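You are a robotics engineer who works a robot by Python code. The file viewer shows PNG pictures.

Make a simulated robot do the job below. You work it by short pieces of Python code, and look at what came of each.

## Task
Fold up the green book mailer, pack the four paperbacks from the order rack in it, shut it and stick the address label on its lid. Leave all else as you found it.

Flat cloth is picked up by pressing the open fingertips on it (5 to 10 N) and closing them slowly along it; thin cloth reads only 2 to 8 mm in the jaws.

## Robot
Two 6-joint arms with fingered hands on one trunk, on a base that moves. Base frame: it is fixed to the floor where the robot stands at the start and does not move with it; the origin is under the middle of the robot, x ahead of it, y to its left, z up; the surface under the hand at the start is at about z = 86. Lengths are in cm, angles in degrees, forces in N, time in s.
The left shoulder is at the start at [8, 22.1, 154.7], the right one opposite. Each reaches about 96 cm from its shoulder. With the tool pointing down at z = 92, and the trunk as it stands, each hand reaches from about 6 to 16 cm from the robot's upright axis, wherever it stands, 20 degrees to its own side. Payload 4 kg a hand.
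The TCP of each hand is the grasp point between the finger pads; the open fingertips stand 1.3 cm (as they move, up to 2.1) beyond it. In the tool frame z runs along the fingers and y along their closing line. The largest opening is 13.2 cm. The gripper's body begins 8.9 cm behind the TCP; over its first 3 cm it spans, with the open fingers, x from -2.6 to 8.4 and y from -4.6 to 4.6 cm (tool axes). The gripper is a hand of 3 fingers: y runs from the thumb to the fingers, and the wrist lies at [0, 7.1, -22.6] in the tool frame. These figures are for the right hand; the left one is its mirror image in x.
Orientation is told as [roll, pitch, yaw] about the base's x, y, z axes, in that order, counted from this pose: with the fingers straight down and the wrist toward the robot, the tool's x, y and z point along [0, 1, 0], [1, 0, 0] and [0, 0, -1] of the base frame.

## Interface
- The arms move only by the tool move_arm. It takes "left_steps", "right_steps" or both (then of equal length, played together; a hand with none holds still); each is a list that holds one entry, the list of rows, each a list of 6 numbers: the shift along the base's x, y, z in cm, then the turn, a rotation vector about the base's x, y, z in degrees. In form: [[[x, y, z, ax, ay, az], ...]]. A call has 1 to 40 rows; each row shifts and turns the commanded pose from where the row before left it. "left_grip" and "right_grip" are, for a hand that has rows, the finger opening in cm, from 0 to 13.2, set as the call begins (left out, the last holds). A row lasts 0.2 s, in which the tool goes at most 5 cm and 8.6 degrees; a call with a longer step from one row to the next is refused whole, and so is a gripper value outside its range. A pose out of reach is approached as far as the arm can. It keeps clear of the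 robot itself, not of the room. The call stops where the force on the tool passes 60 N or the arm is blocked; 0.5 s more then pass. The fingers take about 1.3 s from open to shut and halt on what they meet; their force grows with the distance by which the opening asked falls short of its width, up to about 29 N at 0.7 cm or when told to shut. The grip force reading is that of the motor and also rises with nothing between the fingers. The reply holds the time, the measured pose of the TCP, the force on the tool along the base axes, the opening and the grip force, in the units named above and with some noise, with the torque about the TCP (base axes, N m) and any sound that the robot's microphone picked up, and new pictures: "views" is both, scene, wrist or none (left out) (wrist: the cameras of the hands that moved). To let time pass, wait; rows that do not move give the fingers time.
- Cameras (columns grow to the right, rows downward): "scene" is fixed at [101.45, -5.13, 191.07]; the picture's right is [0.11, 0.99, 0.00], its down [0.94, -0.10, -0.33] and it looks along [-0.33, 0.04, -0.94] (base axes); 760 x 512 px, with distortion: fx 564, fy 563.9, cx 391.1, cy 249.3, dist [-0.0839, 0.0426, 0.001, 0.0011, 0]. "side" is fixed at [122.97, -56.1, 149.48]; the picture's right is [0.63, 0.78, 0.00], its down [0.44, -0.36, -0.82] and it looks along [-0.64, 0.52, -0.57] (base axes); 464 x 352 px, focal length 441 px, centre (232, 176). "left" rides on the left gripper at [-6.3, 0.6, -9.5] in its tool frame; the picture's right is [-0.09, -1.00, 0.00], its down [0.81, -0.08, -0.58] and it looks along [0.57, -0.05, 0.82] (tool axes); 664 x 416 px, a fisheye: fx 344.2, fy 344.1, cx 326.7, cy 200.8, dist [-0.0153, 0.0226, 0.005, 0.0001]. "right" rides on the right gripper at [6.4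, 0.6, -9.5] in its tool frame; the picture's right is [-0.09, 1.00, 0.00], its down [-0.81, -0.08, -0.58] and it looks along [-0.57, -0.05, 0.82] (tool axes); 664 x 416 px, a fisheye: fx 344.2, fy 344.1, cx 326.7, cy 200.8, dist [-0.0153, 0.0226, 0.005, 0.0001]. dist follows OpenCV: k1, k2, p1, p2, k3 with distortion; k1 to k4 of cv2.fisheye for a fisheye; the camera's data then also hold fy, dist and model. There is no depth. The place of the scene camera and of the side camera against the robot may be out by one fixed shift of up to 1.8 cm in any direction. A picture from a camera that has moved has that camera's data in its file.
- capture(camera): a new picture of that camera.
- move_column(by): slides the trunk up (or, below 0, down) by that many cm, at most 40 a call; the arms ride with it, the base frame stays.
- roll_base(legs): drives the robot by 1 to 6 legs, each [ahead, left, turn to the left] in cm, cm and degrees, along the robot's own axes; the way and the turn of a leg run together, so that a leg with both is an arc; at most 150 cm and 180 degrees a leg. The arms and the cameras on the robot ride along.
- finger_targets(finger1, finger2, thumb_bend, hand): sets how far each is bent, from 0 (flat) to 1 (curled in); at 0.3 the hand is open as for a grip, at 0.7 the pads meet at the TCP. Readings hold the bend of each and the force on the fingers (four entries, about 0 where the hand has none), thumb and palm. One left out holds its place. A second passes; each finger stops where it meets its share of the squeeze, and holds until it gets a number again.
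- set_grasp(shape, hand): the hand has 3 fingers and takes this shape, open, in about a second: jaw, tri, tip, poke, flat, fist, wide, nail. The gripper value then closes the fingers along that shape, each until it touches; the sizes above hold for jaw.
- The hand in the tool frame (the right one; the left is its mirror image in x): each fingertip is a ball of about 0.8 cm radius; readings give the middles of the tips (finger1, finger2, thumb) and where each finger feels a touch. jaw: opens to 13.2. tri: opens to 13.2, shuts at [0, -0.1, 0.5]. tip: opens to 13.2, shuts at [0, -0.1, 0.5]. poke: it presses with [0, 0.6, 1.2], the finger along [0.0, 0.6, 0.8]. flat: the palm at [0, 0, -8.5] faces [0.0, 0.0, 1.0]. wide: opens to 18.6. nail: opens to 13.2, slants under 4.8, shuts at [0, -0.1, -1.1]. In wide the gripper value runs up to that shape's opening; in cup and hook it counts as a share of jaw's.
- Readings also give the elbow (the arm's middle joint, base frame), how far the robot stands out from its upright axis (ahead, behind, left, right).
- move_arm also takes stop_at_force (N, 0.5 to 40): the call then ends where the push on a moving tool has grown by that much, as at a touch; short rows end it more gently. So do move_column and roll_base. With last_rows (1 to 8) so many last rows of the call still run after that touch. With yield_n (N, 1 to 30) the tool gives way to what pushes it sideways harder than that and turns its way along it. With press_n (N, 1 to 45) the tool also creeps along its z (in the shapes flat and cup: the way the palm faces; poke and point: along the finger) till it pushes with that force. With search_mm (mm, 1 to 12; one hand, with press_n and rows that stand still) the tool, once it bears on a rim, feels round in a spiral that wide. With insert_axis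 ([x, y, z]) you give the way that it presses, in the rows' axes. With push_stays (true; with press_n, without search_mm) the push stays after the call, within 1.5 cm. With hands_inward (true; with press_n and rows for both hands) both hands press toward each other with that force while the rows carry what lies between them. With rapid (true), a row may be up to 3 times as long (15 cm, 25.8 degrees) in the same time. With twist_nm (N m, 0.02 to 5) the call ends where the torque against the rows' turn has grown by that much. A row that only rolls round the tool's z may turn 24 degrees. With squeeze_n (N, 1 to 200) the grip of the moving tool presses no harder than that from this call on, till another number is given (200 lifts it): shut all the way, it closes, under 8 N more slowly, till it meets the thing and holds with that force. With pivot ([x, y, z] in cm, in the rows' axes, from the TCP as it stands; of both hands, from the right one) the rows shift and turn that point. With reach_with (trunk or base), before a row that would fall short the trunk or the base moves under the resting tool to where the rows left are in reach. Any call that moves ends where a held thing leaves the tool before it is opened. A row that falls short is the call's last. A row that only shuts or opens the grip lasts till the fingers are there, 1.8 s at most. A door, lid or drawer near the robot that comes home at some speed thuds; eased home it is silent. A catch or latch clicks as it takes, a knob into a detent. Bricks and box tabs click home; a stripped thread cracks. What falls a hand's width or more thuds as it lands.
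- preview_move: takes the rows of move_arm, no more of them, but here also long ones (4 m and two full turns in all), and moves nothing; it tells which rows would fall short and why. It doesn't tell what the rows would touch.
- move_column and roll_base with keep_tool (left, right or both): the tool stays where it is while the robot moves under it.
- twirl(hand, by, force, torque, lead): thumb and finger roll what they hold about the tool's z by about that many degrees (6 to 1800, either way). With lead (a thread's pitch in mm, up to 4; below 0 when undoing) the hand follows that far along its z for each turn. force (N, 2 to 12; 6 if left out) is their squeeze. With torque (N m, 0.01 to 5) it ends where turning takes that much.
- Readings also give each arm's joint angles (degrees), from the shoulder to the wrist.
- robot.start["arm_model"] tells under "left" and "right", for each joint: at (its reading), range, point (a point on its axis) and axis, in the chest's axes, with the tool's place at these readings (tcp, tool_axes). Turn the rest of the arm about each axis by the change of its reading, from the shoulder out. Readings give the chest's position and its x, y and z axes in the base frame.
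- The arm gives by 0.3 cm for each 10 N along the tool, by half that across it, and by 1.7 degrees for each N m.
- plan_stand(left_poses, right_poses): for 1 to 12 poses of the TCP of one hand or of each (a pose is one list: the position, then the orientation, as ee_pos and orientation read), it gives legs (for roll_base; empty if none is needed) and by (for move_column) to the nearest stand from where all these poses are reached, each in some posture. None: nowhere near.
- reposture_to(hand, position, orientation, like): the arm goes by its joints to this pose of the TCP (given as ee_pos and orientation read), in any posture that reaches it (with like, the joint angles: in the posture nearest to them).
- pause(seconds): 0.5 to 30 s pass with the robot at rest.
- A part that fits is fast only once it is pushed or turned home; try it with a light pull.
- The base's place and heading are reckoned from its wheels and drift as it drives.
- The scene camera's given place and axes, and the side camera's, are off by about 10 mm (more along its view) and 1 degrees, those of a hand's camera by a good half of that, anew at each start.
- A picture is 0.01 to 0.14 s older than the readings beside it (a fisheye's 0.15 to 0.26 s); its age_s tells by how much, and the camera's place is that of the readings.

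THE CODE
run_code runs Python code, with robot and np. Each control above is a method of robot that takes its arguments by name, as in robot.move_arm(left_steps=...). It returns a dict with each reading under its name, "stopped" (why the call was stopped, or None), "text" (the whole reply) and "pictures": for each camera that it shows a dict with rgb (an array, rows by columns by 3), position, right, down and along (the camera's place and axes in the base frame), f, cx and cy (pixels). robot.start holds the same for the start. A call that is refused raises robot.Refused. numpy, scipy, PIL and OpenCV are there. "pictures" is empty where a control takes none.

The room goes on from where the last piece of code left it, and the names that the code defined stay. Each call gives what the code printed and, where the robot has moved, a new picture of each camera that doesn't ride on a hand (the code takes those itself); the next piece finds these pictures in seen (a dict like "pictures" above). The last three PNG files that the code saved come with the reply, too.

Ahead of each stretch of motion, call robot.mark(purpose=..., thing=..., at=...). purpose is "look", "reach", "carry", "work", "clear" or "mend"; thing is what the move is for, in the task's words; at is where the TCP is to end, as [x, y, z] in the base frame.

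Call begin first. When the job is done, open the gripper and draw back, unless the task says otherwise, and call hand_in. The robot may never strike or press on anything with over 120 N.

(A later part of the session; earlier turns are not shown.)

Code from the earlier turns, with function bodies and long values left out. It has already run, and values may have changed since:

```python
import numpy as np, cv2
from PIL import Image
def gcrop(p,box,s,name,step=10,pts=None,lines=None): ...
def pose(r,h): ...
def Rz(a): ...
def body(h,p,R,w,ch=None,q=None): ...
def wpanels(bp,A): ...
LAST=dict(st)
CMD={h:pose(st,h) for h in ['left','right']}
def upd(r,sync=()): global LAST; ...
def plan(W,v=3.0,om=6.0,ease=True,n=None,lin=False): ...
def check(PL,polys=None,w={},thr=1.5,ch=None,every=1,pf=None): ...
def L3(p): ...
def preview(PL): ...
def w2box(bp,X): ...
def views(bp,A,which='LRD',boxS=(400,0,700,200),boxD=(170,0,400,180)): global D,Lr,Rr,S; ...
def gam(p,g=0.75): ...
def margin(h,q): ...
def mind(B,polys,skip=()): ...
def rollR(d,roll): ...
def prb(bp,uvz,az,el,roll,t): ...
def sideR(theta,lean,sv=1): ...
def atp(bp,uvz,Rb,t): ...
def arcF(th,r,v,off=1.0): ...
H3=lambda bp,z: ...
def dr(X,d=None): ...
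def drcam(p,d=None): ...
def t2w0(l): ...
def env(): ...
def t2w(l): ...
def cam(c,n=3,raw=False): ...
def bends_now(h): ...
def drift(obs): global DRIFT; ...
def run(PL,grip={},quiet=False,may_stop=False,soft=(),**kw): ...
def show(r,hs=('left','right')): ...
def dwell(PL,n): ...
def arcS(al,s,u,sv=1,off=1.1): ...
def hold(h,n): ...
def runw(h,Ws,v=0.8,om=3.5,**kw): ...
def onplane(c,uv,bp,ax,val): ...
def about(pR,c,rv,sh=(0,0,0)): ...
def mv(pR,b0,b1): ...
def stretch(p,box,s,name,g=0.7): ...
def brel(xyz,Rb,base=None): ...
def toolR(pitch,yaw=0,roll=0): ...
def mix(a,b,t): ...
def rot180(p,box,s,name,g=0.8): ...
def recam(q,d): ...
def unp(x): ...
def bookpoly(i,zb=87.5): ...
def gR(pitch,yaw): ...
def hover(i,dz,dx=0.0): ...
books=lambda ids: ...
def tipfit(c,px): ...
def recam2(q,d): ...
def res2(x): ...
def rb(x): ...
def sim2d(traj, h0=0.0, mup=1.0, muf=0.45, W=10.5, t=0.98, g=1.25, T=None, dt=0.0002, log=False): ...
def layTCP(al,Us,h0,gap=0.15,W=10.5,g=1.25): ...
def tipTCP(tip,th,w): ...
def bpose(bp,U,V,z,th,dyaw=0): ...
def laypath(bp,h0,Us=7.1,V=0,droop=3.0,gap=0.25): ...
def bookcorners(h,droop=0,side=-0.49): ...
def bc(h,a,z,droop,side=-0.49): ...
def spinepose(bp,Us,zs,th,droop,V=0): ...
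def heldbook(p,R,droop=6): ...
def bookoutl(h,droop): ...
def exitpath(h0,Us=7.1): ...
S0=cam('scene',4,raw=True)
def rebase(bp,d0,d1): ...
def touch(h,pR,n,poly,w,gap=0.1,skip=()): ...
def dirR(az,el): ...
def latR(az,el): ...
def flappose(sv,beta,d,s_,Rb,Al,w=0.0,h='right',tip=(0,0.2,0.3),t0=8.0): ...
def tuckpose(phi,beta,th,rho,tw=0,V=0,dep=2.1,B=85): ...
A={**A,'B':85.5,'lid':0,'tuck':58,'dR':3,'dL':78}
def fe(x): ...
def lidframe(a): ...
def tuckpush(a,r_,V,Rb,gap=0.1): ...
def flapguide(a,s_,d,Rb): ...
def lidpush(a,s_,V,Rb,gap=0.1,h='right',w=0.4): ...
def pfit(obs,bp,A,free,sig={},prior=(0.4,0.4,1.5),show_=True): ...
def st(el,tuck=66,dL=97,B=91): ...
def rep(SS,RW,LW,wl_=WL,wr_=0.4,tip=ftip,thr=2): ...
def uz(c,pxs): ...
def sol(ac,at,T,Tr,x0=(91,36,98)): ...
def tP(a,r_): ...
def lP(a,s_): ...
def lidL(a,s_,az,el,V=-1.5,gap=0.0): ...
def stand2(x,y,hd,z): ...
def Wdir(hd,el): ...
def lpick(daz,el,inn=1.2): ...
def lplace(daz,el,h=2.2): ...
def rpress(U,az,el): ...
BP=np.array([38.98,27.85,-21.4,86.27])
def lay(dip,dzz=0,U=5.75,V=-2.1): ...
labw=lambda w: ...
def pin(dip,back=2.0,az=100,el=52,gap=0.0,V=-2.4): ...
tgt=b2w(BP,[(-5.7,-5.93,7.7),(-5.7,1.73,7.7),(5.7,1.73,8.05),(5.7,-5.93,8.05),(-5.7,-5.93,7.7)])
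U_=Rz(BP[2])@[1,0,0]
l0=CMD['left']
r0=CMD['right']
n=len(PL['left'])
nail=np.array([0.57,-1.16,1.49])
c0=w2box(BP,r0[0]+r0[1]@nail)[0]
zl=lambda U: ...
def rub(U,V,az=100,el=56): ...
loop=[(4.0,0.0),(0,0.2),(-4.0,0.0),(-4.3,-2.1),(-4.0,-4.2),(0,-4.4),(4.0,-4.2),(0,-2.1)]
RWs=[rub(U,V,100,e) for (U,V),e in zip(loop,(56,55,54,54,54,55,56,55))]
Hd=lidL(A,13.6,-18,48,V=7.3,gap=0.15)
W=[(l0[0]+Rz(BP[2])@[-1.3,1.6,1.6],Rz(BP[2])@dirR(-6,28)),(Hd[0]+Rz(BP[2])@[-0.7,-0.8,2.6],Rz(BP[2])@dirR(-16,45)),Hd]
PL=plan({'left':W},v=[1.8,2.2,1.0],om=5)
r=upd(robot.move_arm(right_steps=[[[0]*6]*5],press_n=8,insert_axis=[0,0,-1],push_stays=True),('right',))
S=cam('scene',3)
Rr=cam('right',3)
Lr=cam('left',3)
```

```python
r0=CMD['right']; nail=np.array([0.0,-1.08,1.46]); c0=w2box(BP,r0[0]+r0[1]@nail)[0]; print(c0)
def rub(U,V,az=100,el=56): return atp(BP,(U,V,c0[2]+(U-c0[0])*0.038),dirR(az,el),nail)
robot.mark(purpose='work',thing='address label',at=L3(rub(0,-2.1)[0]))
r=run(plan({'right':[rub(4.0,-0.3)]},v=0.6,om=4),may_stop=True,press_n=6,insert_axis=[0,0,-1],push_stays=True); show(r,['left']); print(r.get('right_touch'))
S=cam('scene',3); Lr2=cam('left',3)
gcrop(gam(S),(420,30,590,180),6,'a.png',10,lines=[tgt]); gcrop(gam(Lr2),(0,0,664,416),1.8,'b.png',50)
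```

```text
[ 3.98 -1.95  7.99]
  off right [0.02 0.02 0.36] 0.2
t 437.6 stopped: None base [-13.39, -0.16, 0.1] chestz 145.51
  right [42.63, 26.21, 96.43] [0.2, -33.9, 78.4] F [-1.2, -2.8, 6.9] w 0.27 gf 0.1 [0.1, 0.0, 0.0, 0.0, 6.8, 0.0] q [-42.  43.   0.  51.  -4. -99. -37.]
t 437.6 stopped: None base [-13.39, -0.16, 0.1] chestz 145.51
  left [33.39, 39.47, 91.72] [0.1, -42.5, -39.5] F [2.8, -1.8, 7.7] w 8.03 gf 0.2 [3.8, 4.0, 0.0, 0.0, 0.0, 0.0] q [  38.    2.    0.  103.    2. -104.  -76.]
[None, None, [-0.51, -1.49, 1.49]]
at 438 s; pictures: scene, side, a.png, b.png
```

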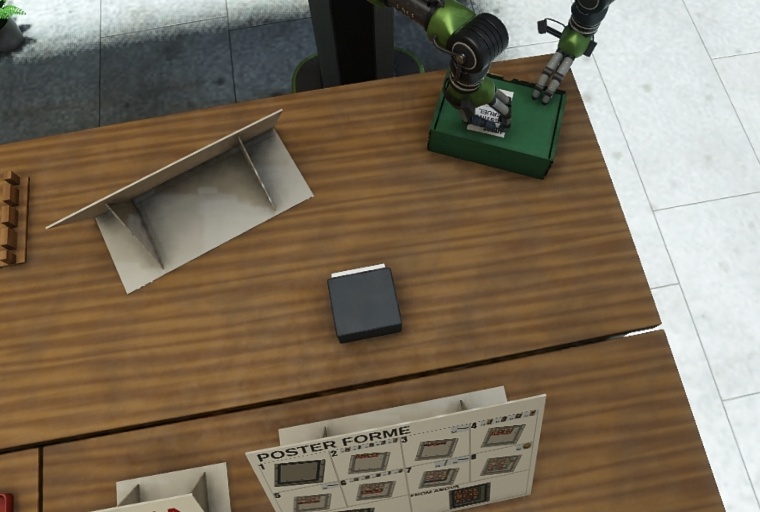

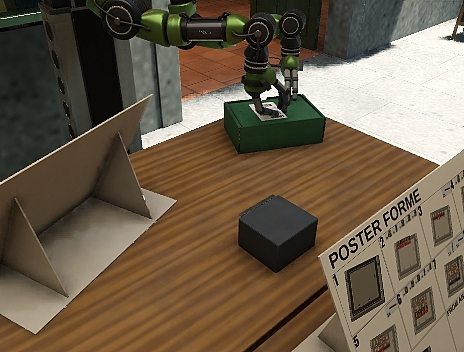

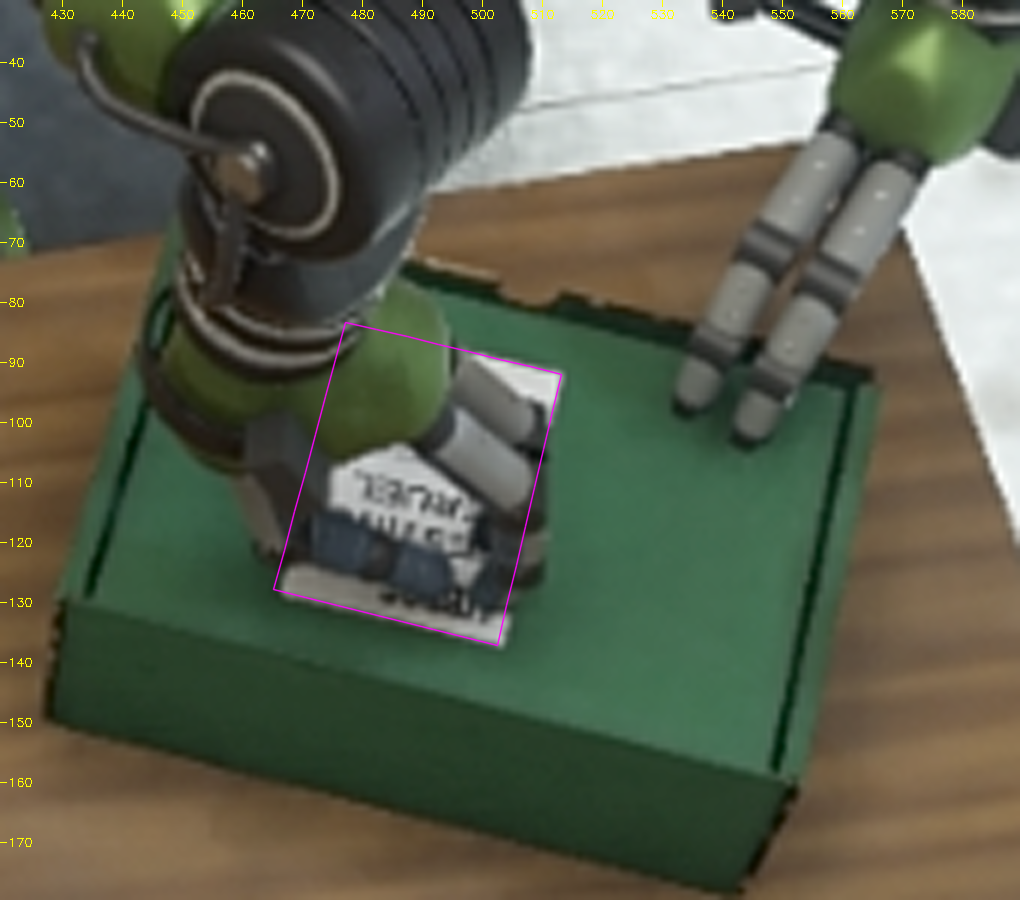

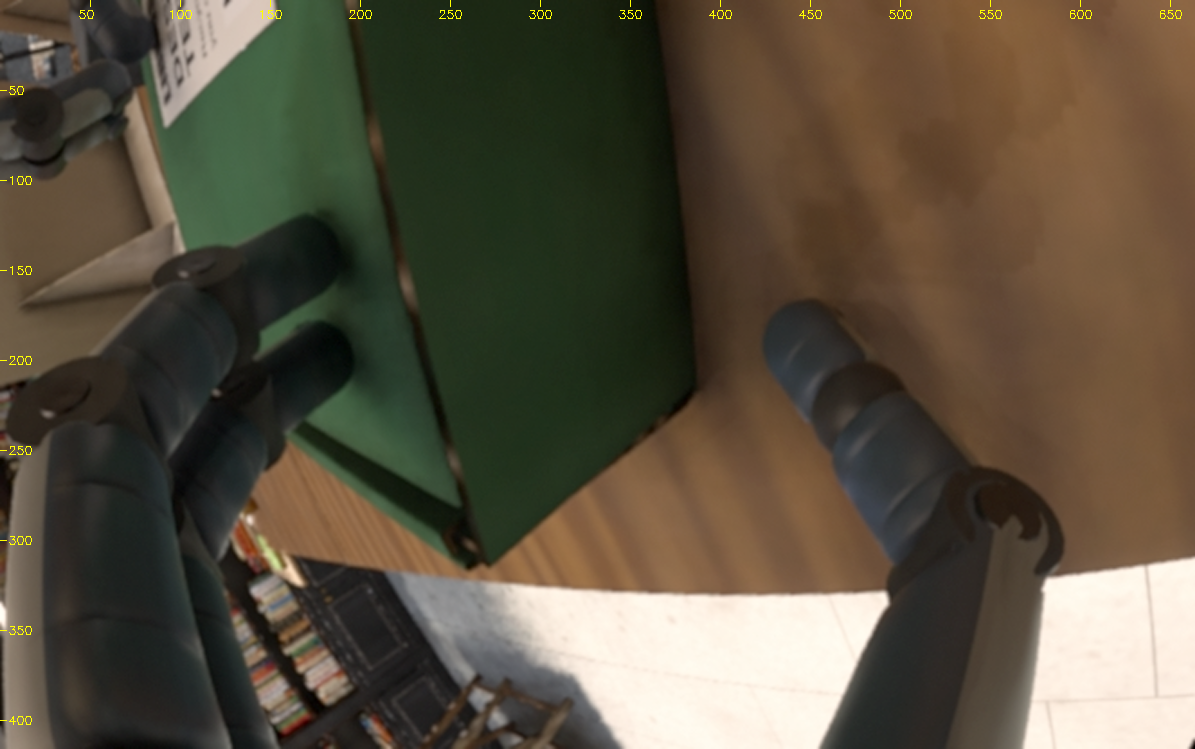

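```python
r0=CMD['right']; c0=w2box(BP,r0[0]+r0[1]@nail)[0]; print(c0)
loop=[(0,0.1),(-3.9,-0.1),(-4.3,-2.1),(-3.9,-4.1),(0,-4.4),(3.7,-4.1),(2.6,-2.5),(0,-2.1)]
PL=plan({'right':[rub(U,V,100,55.5) for U,V in loop]},v=1.2,om=4); check(PL,None,w={'left':8.1,'right':0.4},thr=2.0)
r=run(dwell(PL,2),may_stop=True,press_n=7,insert_axis=[0,0,-1]); show(r,['left']); print(r.get('right_touch'), w2box(BP,pose(r,'right')[0]+pose(r,'right')[1]@nail))
S=cam('scene',3); Rr=cam('right',3)
gcrop(gam(S),(420,30,590,180),6,'a.png',10,lines=[tgt]); gcrop(gam(Rr),(0,0,664,416),1.8,'b.png',50,lines=[tgt])
```

```text
[ 4.01 -0.28  8.35]
rows 23 min joint margin 7 end q {'right': array([ -44.,   36.,    0.,   63.,   -3., -103.,  -35.])}
t 443.3 stopped: None base [-13.39, -0.16, 0.1] chestz 145.51
  right [38.15, 26.01, 96.2] [-0.2, -34.8, 78.7] F [1.8, -1.3, 5.8] w 0.33 gf 0.1 [0.1, 0.0, 0.1, 0.1, 4.6, 0.0] q [ -45.   35.    0.   65.   -3. -104.  -35.]
t 443.3 stopped: None base [-13.39, -0.16, 0.1] chestz 145.51
  left [33.38, 39.49, 91.7] [0.1, -42.5, -39.5] F [0.8, -0.9, 7.0] w 8.03 gf 0.1 [3.3, 4.0, 0.1, 0.0, 0.0, 0.0] q [  38.    2.    0.  103.    2. -104.  -76.]
[None, None, [-0.53, -1.33, 1.52]] [[-0.09 -2.07  8.11]]
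at 443 s; pictures: scene, side, a.png, b.png
```

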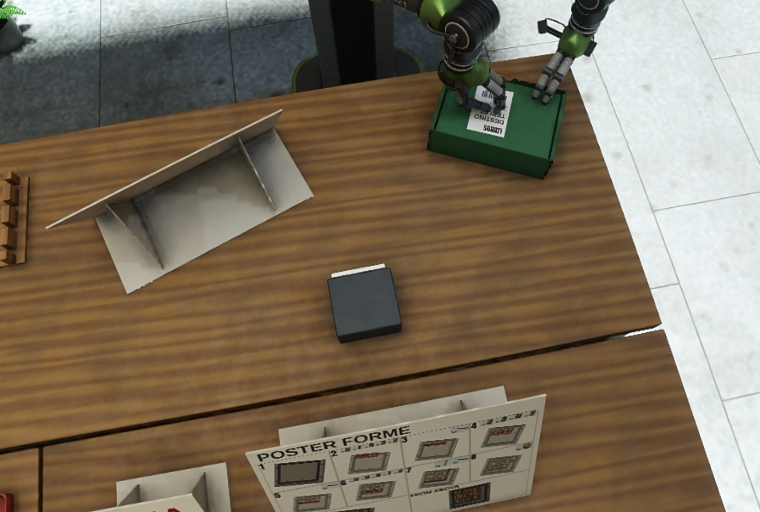

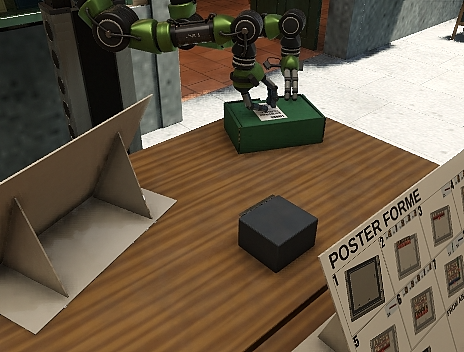

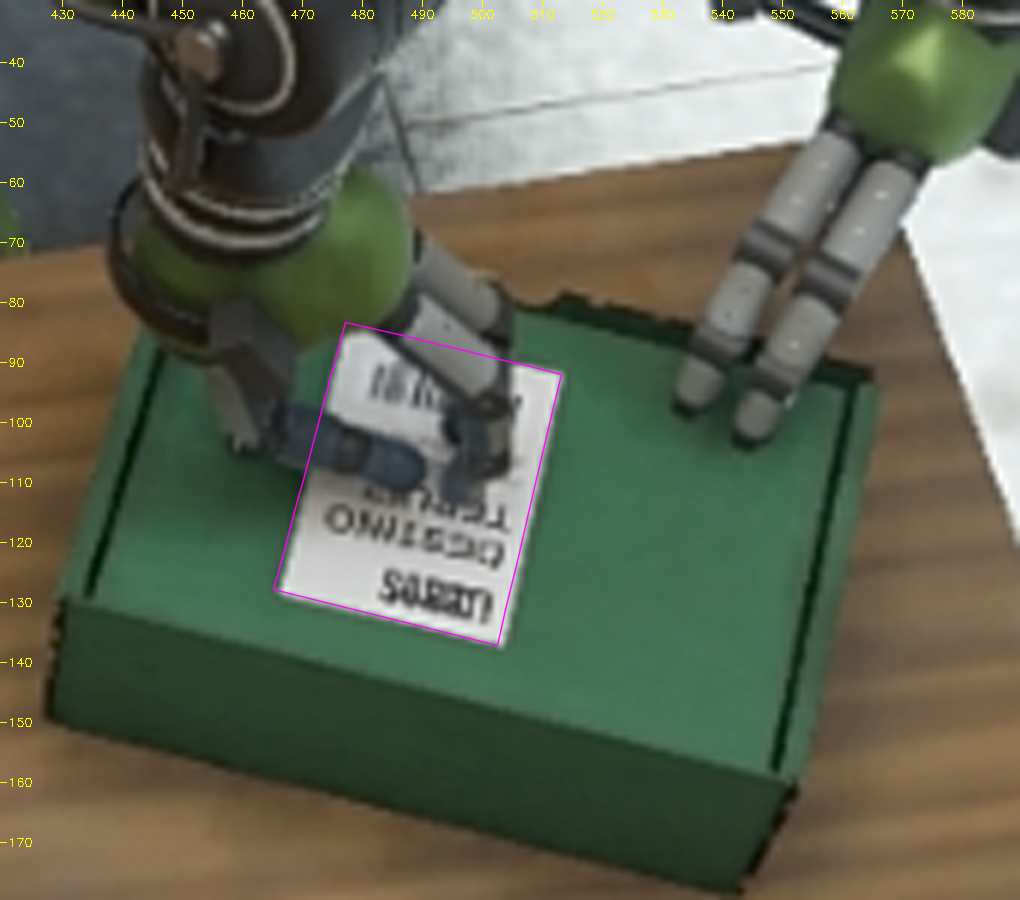

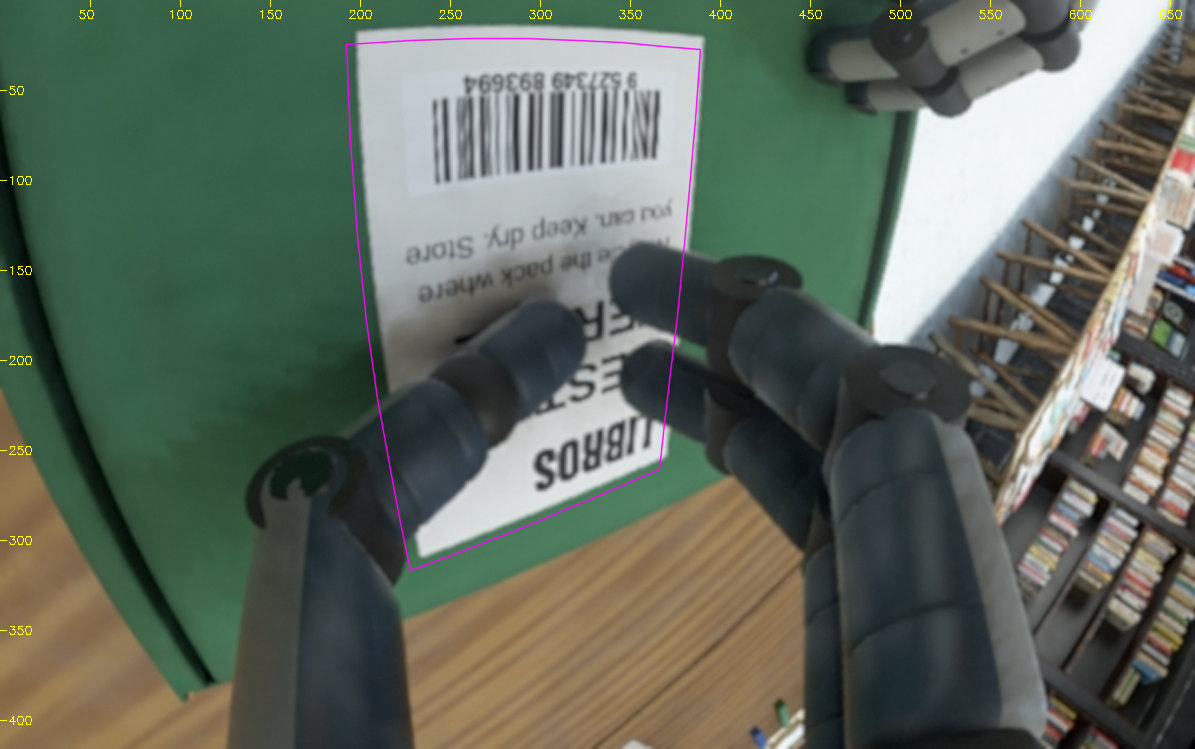

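```python
r=upd(robot.move_arm(right_steps=[[[0]*6]*4],press_n=11.5,insert_axis=[0,0,-1]),('left','right')); show(r)
l0=CMD['left']; r0=CMD['right']
Le=(np.array([22,42,106.0]),Wdir(-25,30)); Re=(np.array([27,-3,106.0]),Wdir(50,34))
WL_=[(l0[0]+[-0.2,0.1,2.0],l0[1]),(l0[0]+[-3,1,7.5],mix(l0,Le,0.5)[1]),Le]
WR_=[(r0[0]+[0,-0.1,2.0],Rz(BP[2])@dirR(100,53)),(r0[0]+[-2,-7,6.5],Wdir(72,42)),Re]
PL=plan({'left':WL_,'right':WR_},v=[1.2,2.6,3.4],om=6)
PLa={h:v[:4] for h,v in PL.items()}; n=len(PL['left'])
check(PL,wpanels(BP,A),w={'left':8.1,'right':[0.4]*4+[min(8,0.4+2*(i+1)) for i in range(n-4)]},thr=1.5); print(preview(PL)[:200])
print([round(float(clear_),1) for clear_ in [mind(body('right',*w,min(8,0.4+2.0*(i+1))),[wpanels(BP,A)['lid'],wpanels(BP,A)['SR']]) for i,w in enumerate(PL['right'])]])
```

```text
t 444.8 stopped: None base [-13.39, -0.16, 0.1] chestz 145.4
  left [33.34, 39.49, 91.72] [0.0, -42.4, -39.4] F [1.6, 0.5, 6.3] w 8.08 gf 0.1 [2.7, 4.2, 0.1, 0.1, 0.0, 0.0] q [  38.    2.    0.  103.    2. -104.  -76.]
  right [38.16, 25.86, 95.9] [-0.2, -34.8, 78.7] F [-1.1, -3.8, 10.7] w 0.27 gf 0.1 [0.0, 0.0, 0.0, 0.1, 10.6, 0.0] q [ -45.   35.    0.   64.   -3. -103.  -35.]
0  left ['table:thd:1.1', 'lid:f2d:-0.1', 'tuck:f1d:1.4'] right ['lid:thd:0.4']
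1  left ['lid:f2d:0.8'] right ['lid:thd:1.3']
5  left IK e=0.0 q=[  46.   -1.    0.  116.   12. -112.  -73.]
6  left IK e=0.0 q=[  48.   -2.    0.  119.   13. -113.  -73.]
7  left IK e=0.0 q=[  50.   -3.    0.  121.   15. -115.  -73.] right IK e=0.0 q=[ -35.   11.    0.  110.    6. -112.  -29.]
8  left IK e=0.6 q=[  52.   -4.    0.  123.   16. -115.  -74.] right IK e=0.0 q=[ -33.    7.    0.  116.    6. -113.  -27.]
9  left IK e=1.3 q=[  55.   -4.    0.  125.   18. -115.  -74.] right IK e=0.0 q=[ -31.    2.    0.  122.    6. -113.  -26.]
10  left IK e=2.0 q=[  58.   -5.    0.  127.   20. -115.  -74.] right IK e=0.0 q=[ -28.   -2.    0.  128.    7. -113.  -25.]
11  left IK e=2.5 q=[  61.   -6.    0.  129.   21. -115.  -75.] right IK e=0.0 q=[ -24.   -8.    0.  133.    8. -113.  -26.]
12  left IK e=2.9 q=[  63.   -7.    0.  130.   23. -115.  -76.] right IK e=0.0 q=[ -21.  -12.    0.  137.    8. -111.  -27.]
13  left IK e=3.1 q=[  64.   -7.    0.  130.   23. -115.  -76.]
rows 14 min joint margin 0 end q {'left': array([  64.,   -7.,    0.,  130.,   23., -115.,  -76.]), 'right': array([ -19.,  -14.,    0.,  139.,    9., -111.,  -27.])}
left hand would fall short: row 10, 11, 13 (row 10: joint 5 at its end (1 is at the shoulder); short by 1.8 cm and 1.0 degrees; the last pose is in reach with the trunk moved by 5.0 cm; with reach_wit
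[-0.4, -0.3, 0.2, 1.1, 2.4, 2.9, 4.1, 6.4, 9.1, 12.1, 15.3, 18.5, 20.7, 21.8]
at 445 s; pictures: scene, side
```

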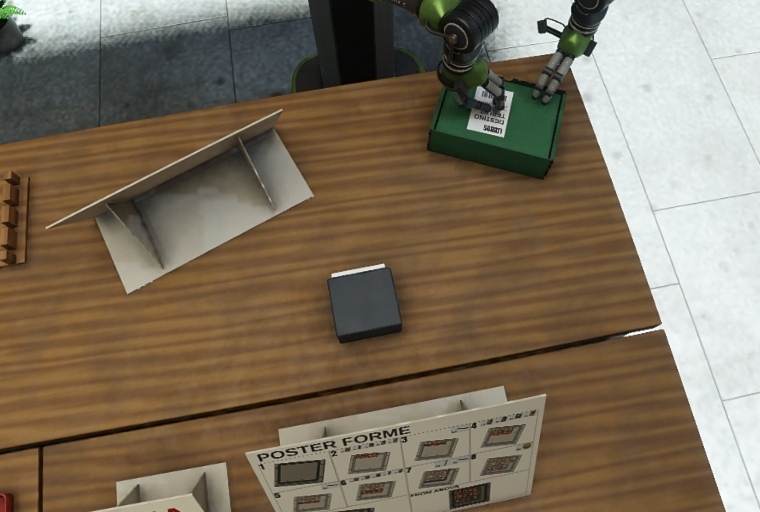

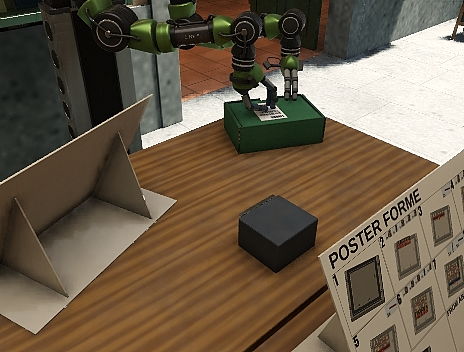

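```python
Le=(np.array([25,50,105.0]),Wdir(-25,18)); Re=(np.array([29,-3,105.0]),Wdir(50,29))
WL_=[(l0[0]+[-0.2,0.1,2.0],l0[1]),(l0[0]+[-2.5,2.5,7.5],mix(l0,Le,0.6)[1]),Le]
WR_=[(r0[0]+[0,-0.1,2.0],Rz(BP[2])@dirR(100,53)),(r0[0]+[-1.5,-7,6.5],Wdir(72,40)),Re]
PL=plan({'left':WL_,'right':WR_},v=[1.2,2.6,3.4],om=6); n=len(PL['left']); k=5
check(PL,wpanels(BP,A),w={'left':8.1,'right':[0.4]*k+[min(8,0.4+2*(i+1)) for i in range(n-k)]},thr=1.5); t=preview(PL); print(t[:100])
assert 'every row is in reach' in t
robot.mark(purpose='clear',thing='green book mailer',at=L3(Re[0]))
r=run({h:v[:k] for h,v in PL.items()},may_stop=True,quiet=True)
r=run({h:v[k:] for h,v in PL.items()},grip={'right':8.0,'left':8.0},may_stop=True)
S=cam('scene',6); D=cam('side',6)
gcrop(gam(S),(420,30,590,190),6,'a.png',10); gcrop(gam(D),(200,70,350,170),7,'b.png',10)
# what changed against the start
im=np.hstack([S0['rgb'],S['rgb']]); Image.fromarray(im).save('c.png')
```

```text
0  left ['table:thd:1.1', 'lid:f2d:-0.1', 'tuck:f1d:1.4'] right ['lid:thd:0.4']
1  left ['lid:f2d:0.8'] right ['lid:thd:1.3']
10  left IK e=0.0 q=[  64.    1.    0.  114.   31. -112.  -79.]
11  left IK e=0.0 q=[  67.    2.    0.  113.   33. -112.  -79.]
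12  left IK e=0.0 q=[  69.    3.    0.  112.   34. -113.  -80.]
13  left IK e=0.0 q=[  70.    3.    0.  111.   35. -113.  -81.]
rows 14 min joint margin 2 end q {'left': array([  70.,    3.,    0.,  111.,   35., -113.,  -81.]), 'right': array([ -16.,  -15.,    0.,  135.,   12., -102.,  -30.])}
every row is in reach
left fingertips at the last pose, as now bent (base frame): [[26.2, 48.0, 109.
  off left [ 0.06 -0.04 -0.17] 0.7
  off right [-0.1   0.18 -0.23] 0.5
  off left [-0.04  0.06 -0.33] 0.7
  off right [-0.01  0.2  -0.39] 0.3
t 449.1 stopped: None base [-13.39, -0.16, 0.1] chestz 145.44
  left [24.96, 50.06, 104.67] [-0.5, -71.3, -24.6] F [0.6, -0.4, 0.0] w 8.08 gf 0.1 [0.0, 0.0, 0.0, 0.0, 0.0, 0.0] q [  71.    3.    0.  111.   34. -113.  -81.]
  right [28.99, -2.8, 104.61] [0.4, -61.1, 49.9] F [-0.3, -0.7, -1.1] w 7.91 gf 0.1 [0.0, 0.1, 0.0, 0.0, 0.0, 0.0] q [ -16.  -16.    0.  135.   12. -102.  -30.]
at 449 s; pictures: scene, side, a.png, b.png, c.png
```

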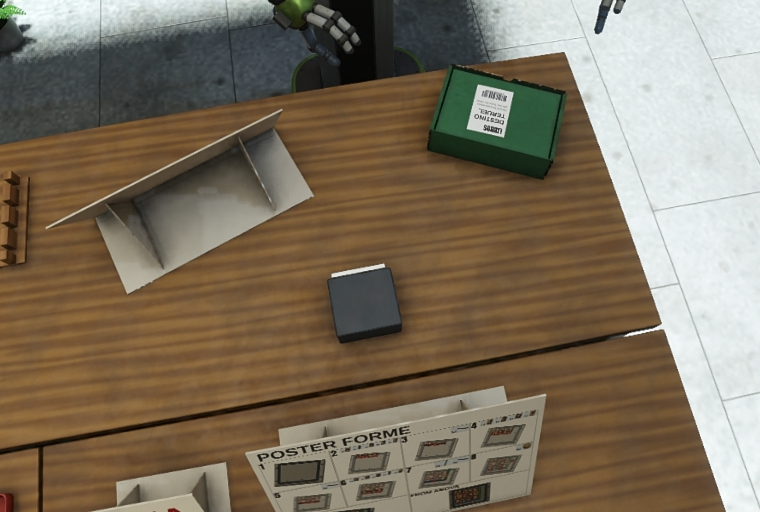

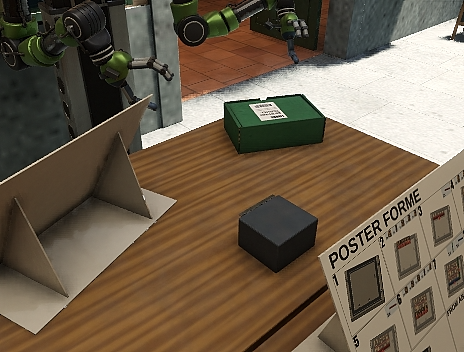

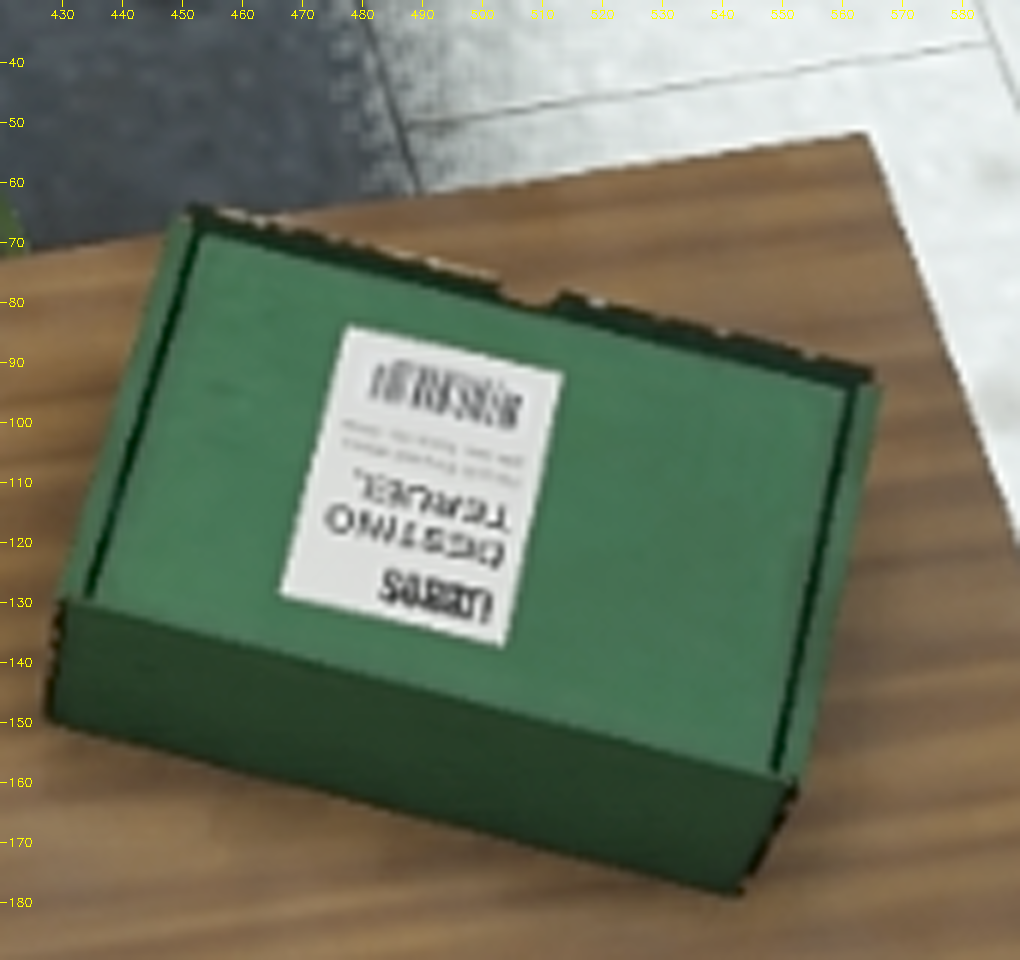

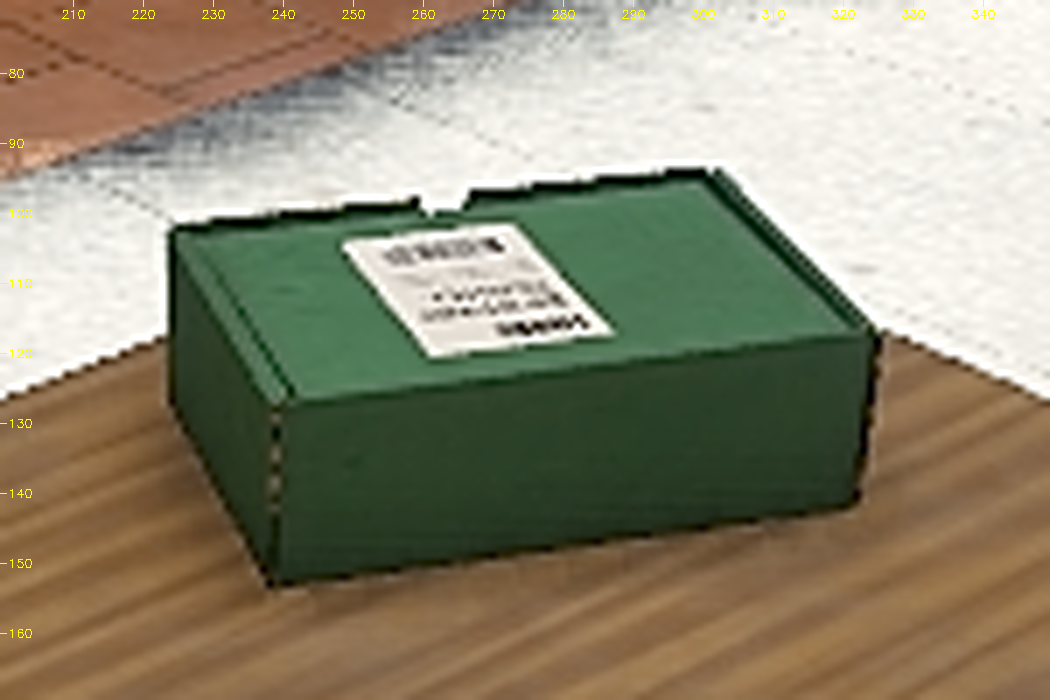

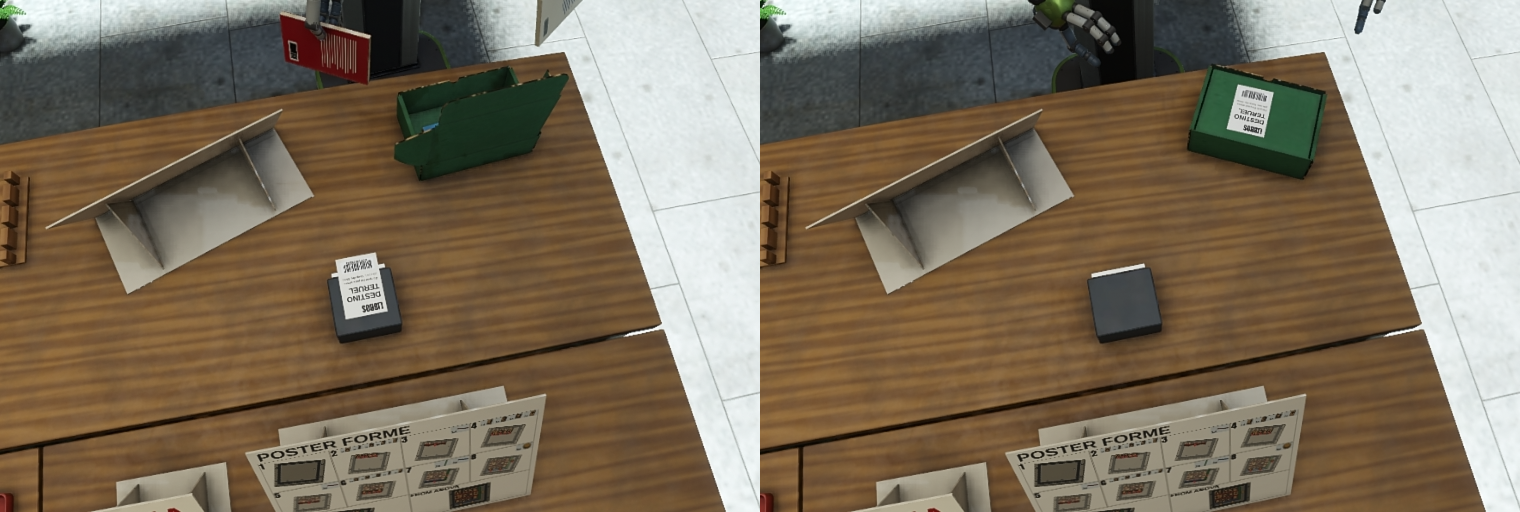

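```python
P0=robot.start['pictures']
Image.fromarray(np.hstack([P0['scene']['rgb'],S['rgb']])).save('a.png')
d=cv2.absdiff(cv2.GaussianBlur(P0['scene']['rgb'],(3,3),0),cv2.GaussianBlur(np.asarray(S['rgb']).astype(np.uint8),(3,3),0))
Image.fromarray(np.clip(d.astype(int)*3,0,255).astype(np.uint8)).save('b.png')
Image.fromarray(np.hstack([P0['side']['rgb'],D['rgb']])).save('c.png')
```

```text
at 449 s; pictures: a.png, b.png, c.png
```

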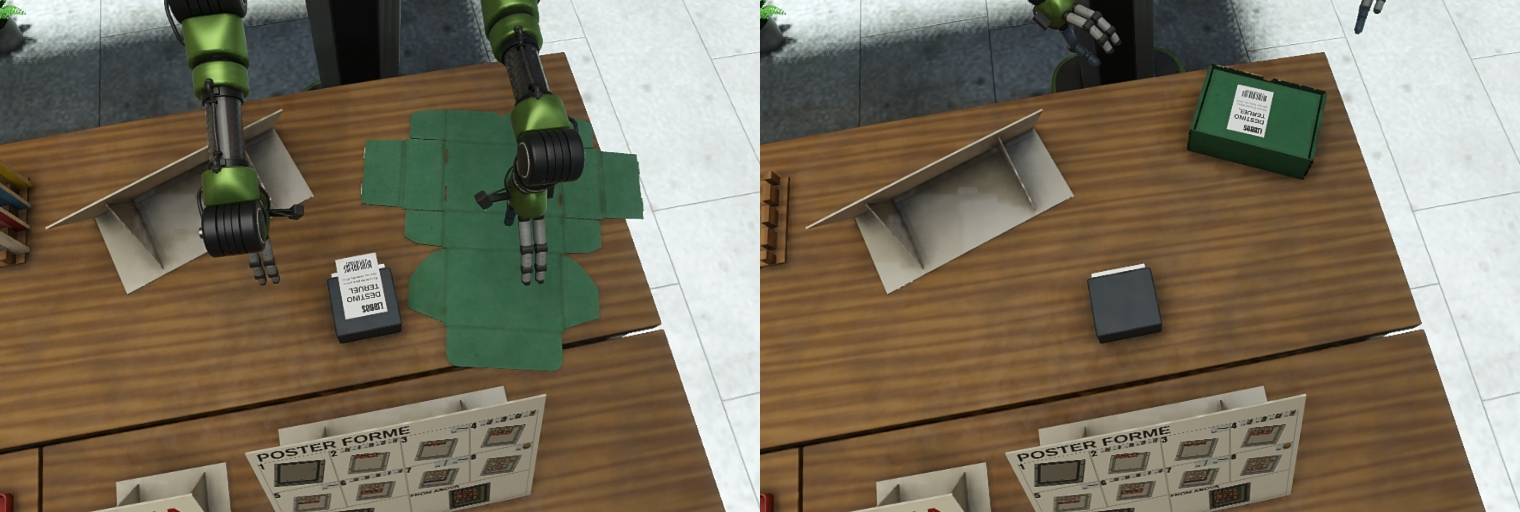

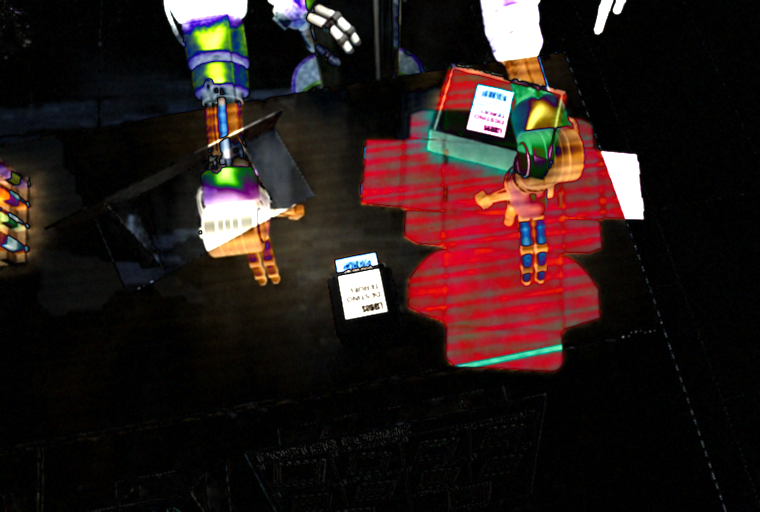

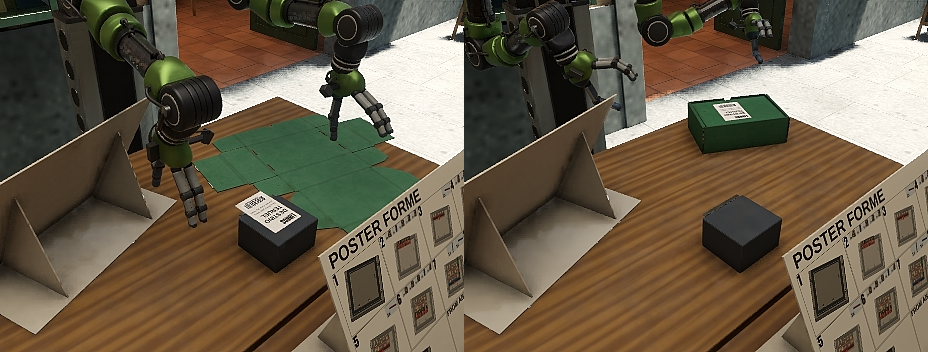

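Request:
hand_in()

```text
Handed in.
```

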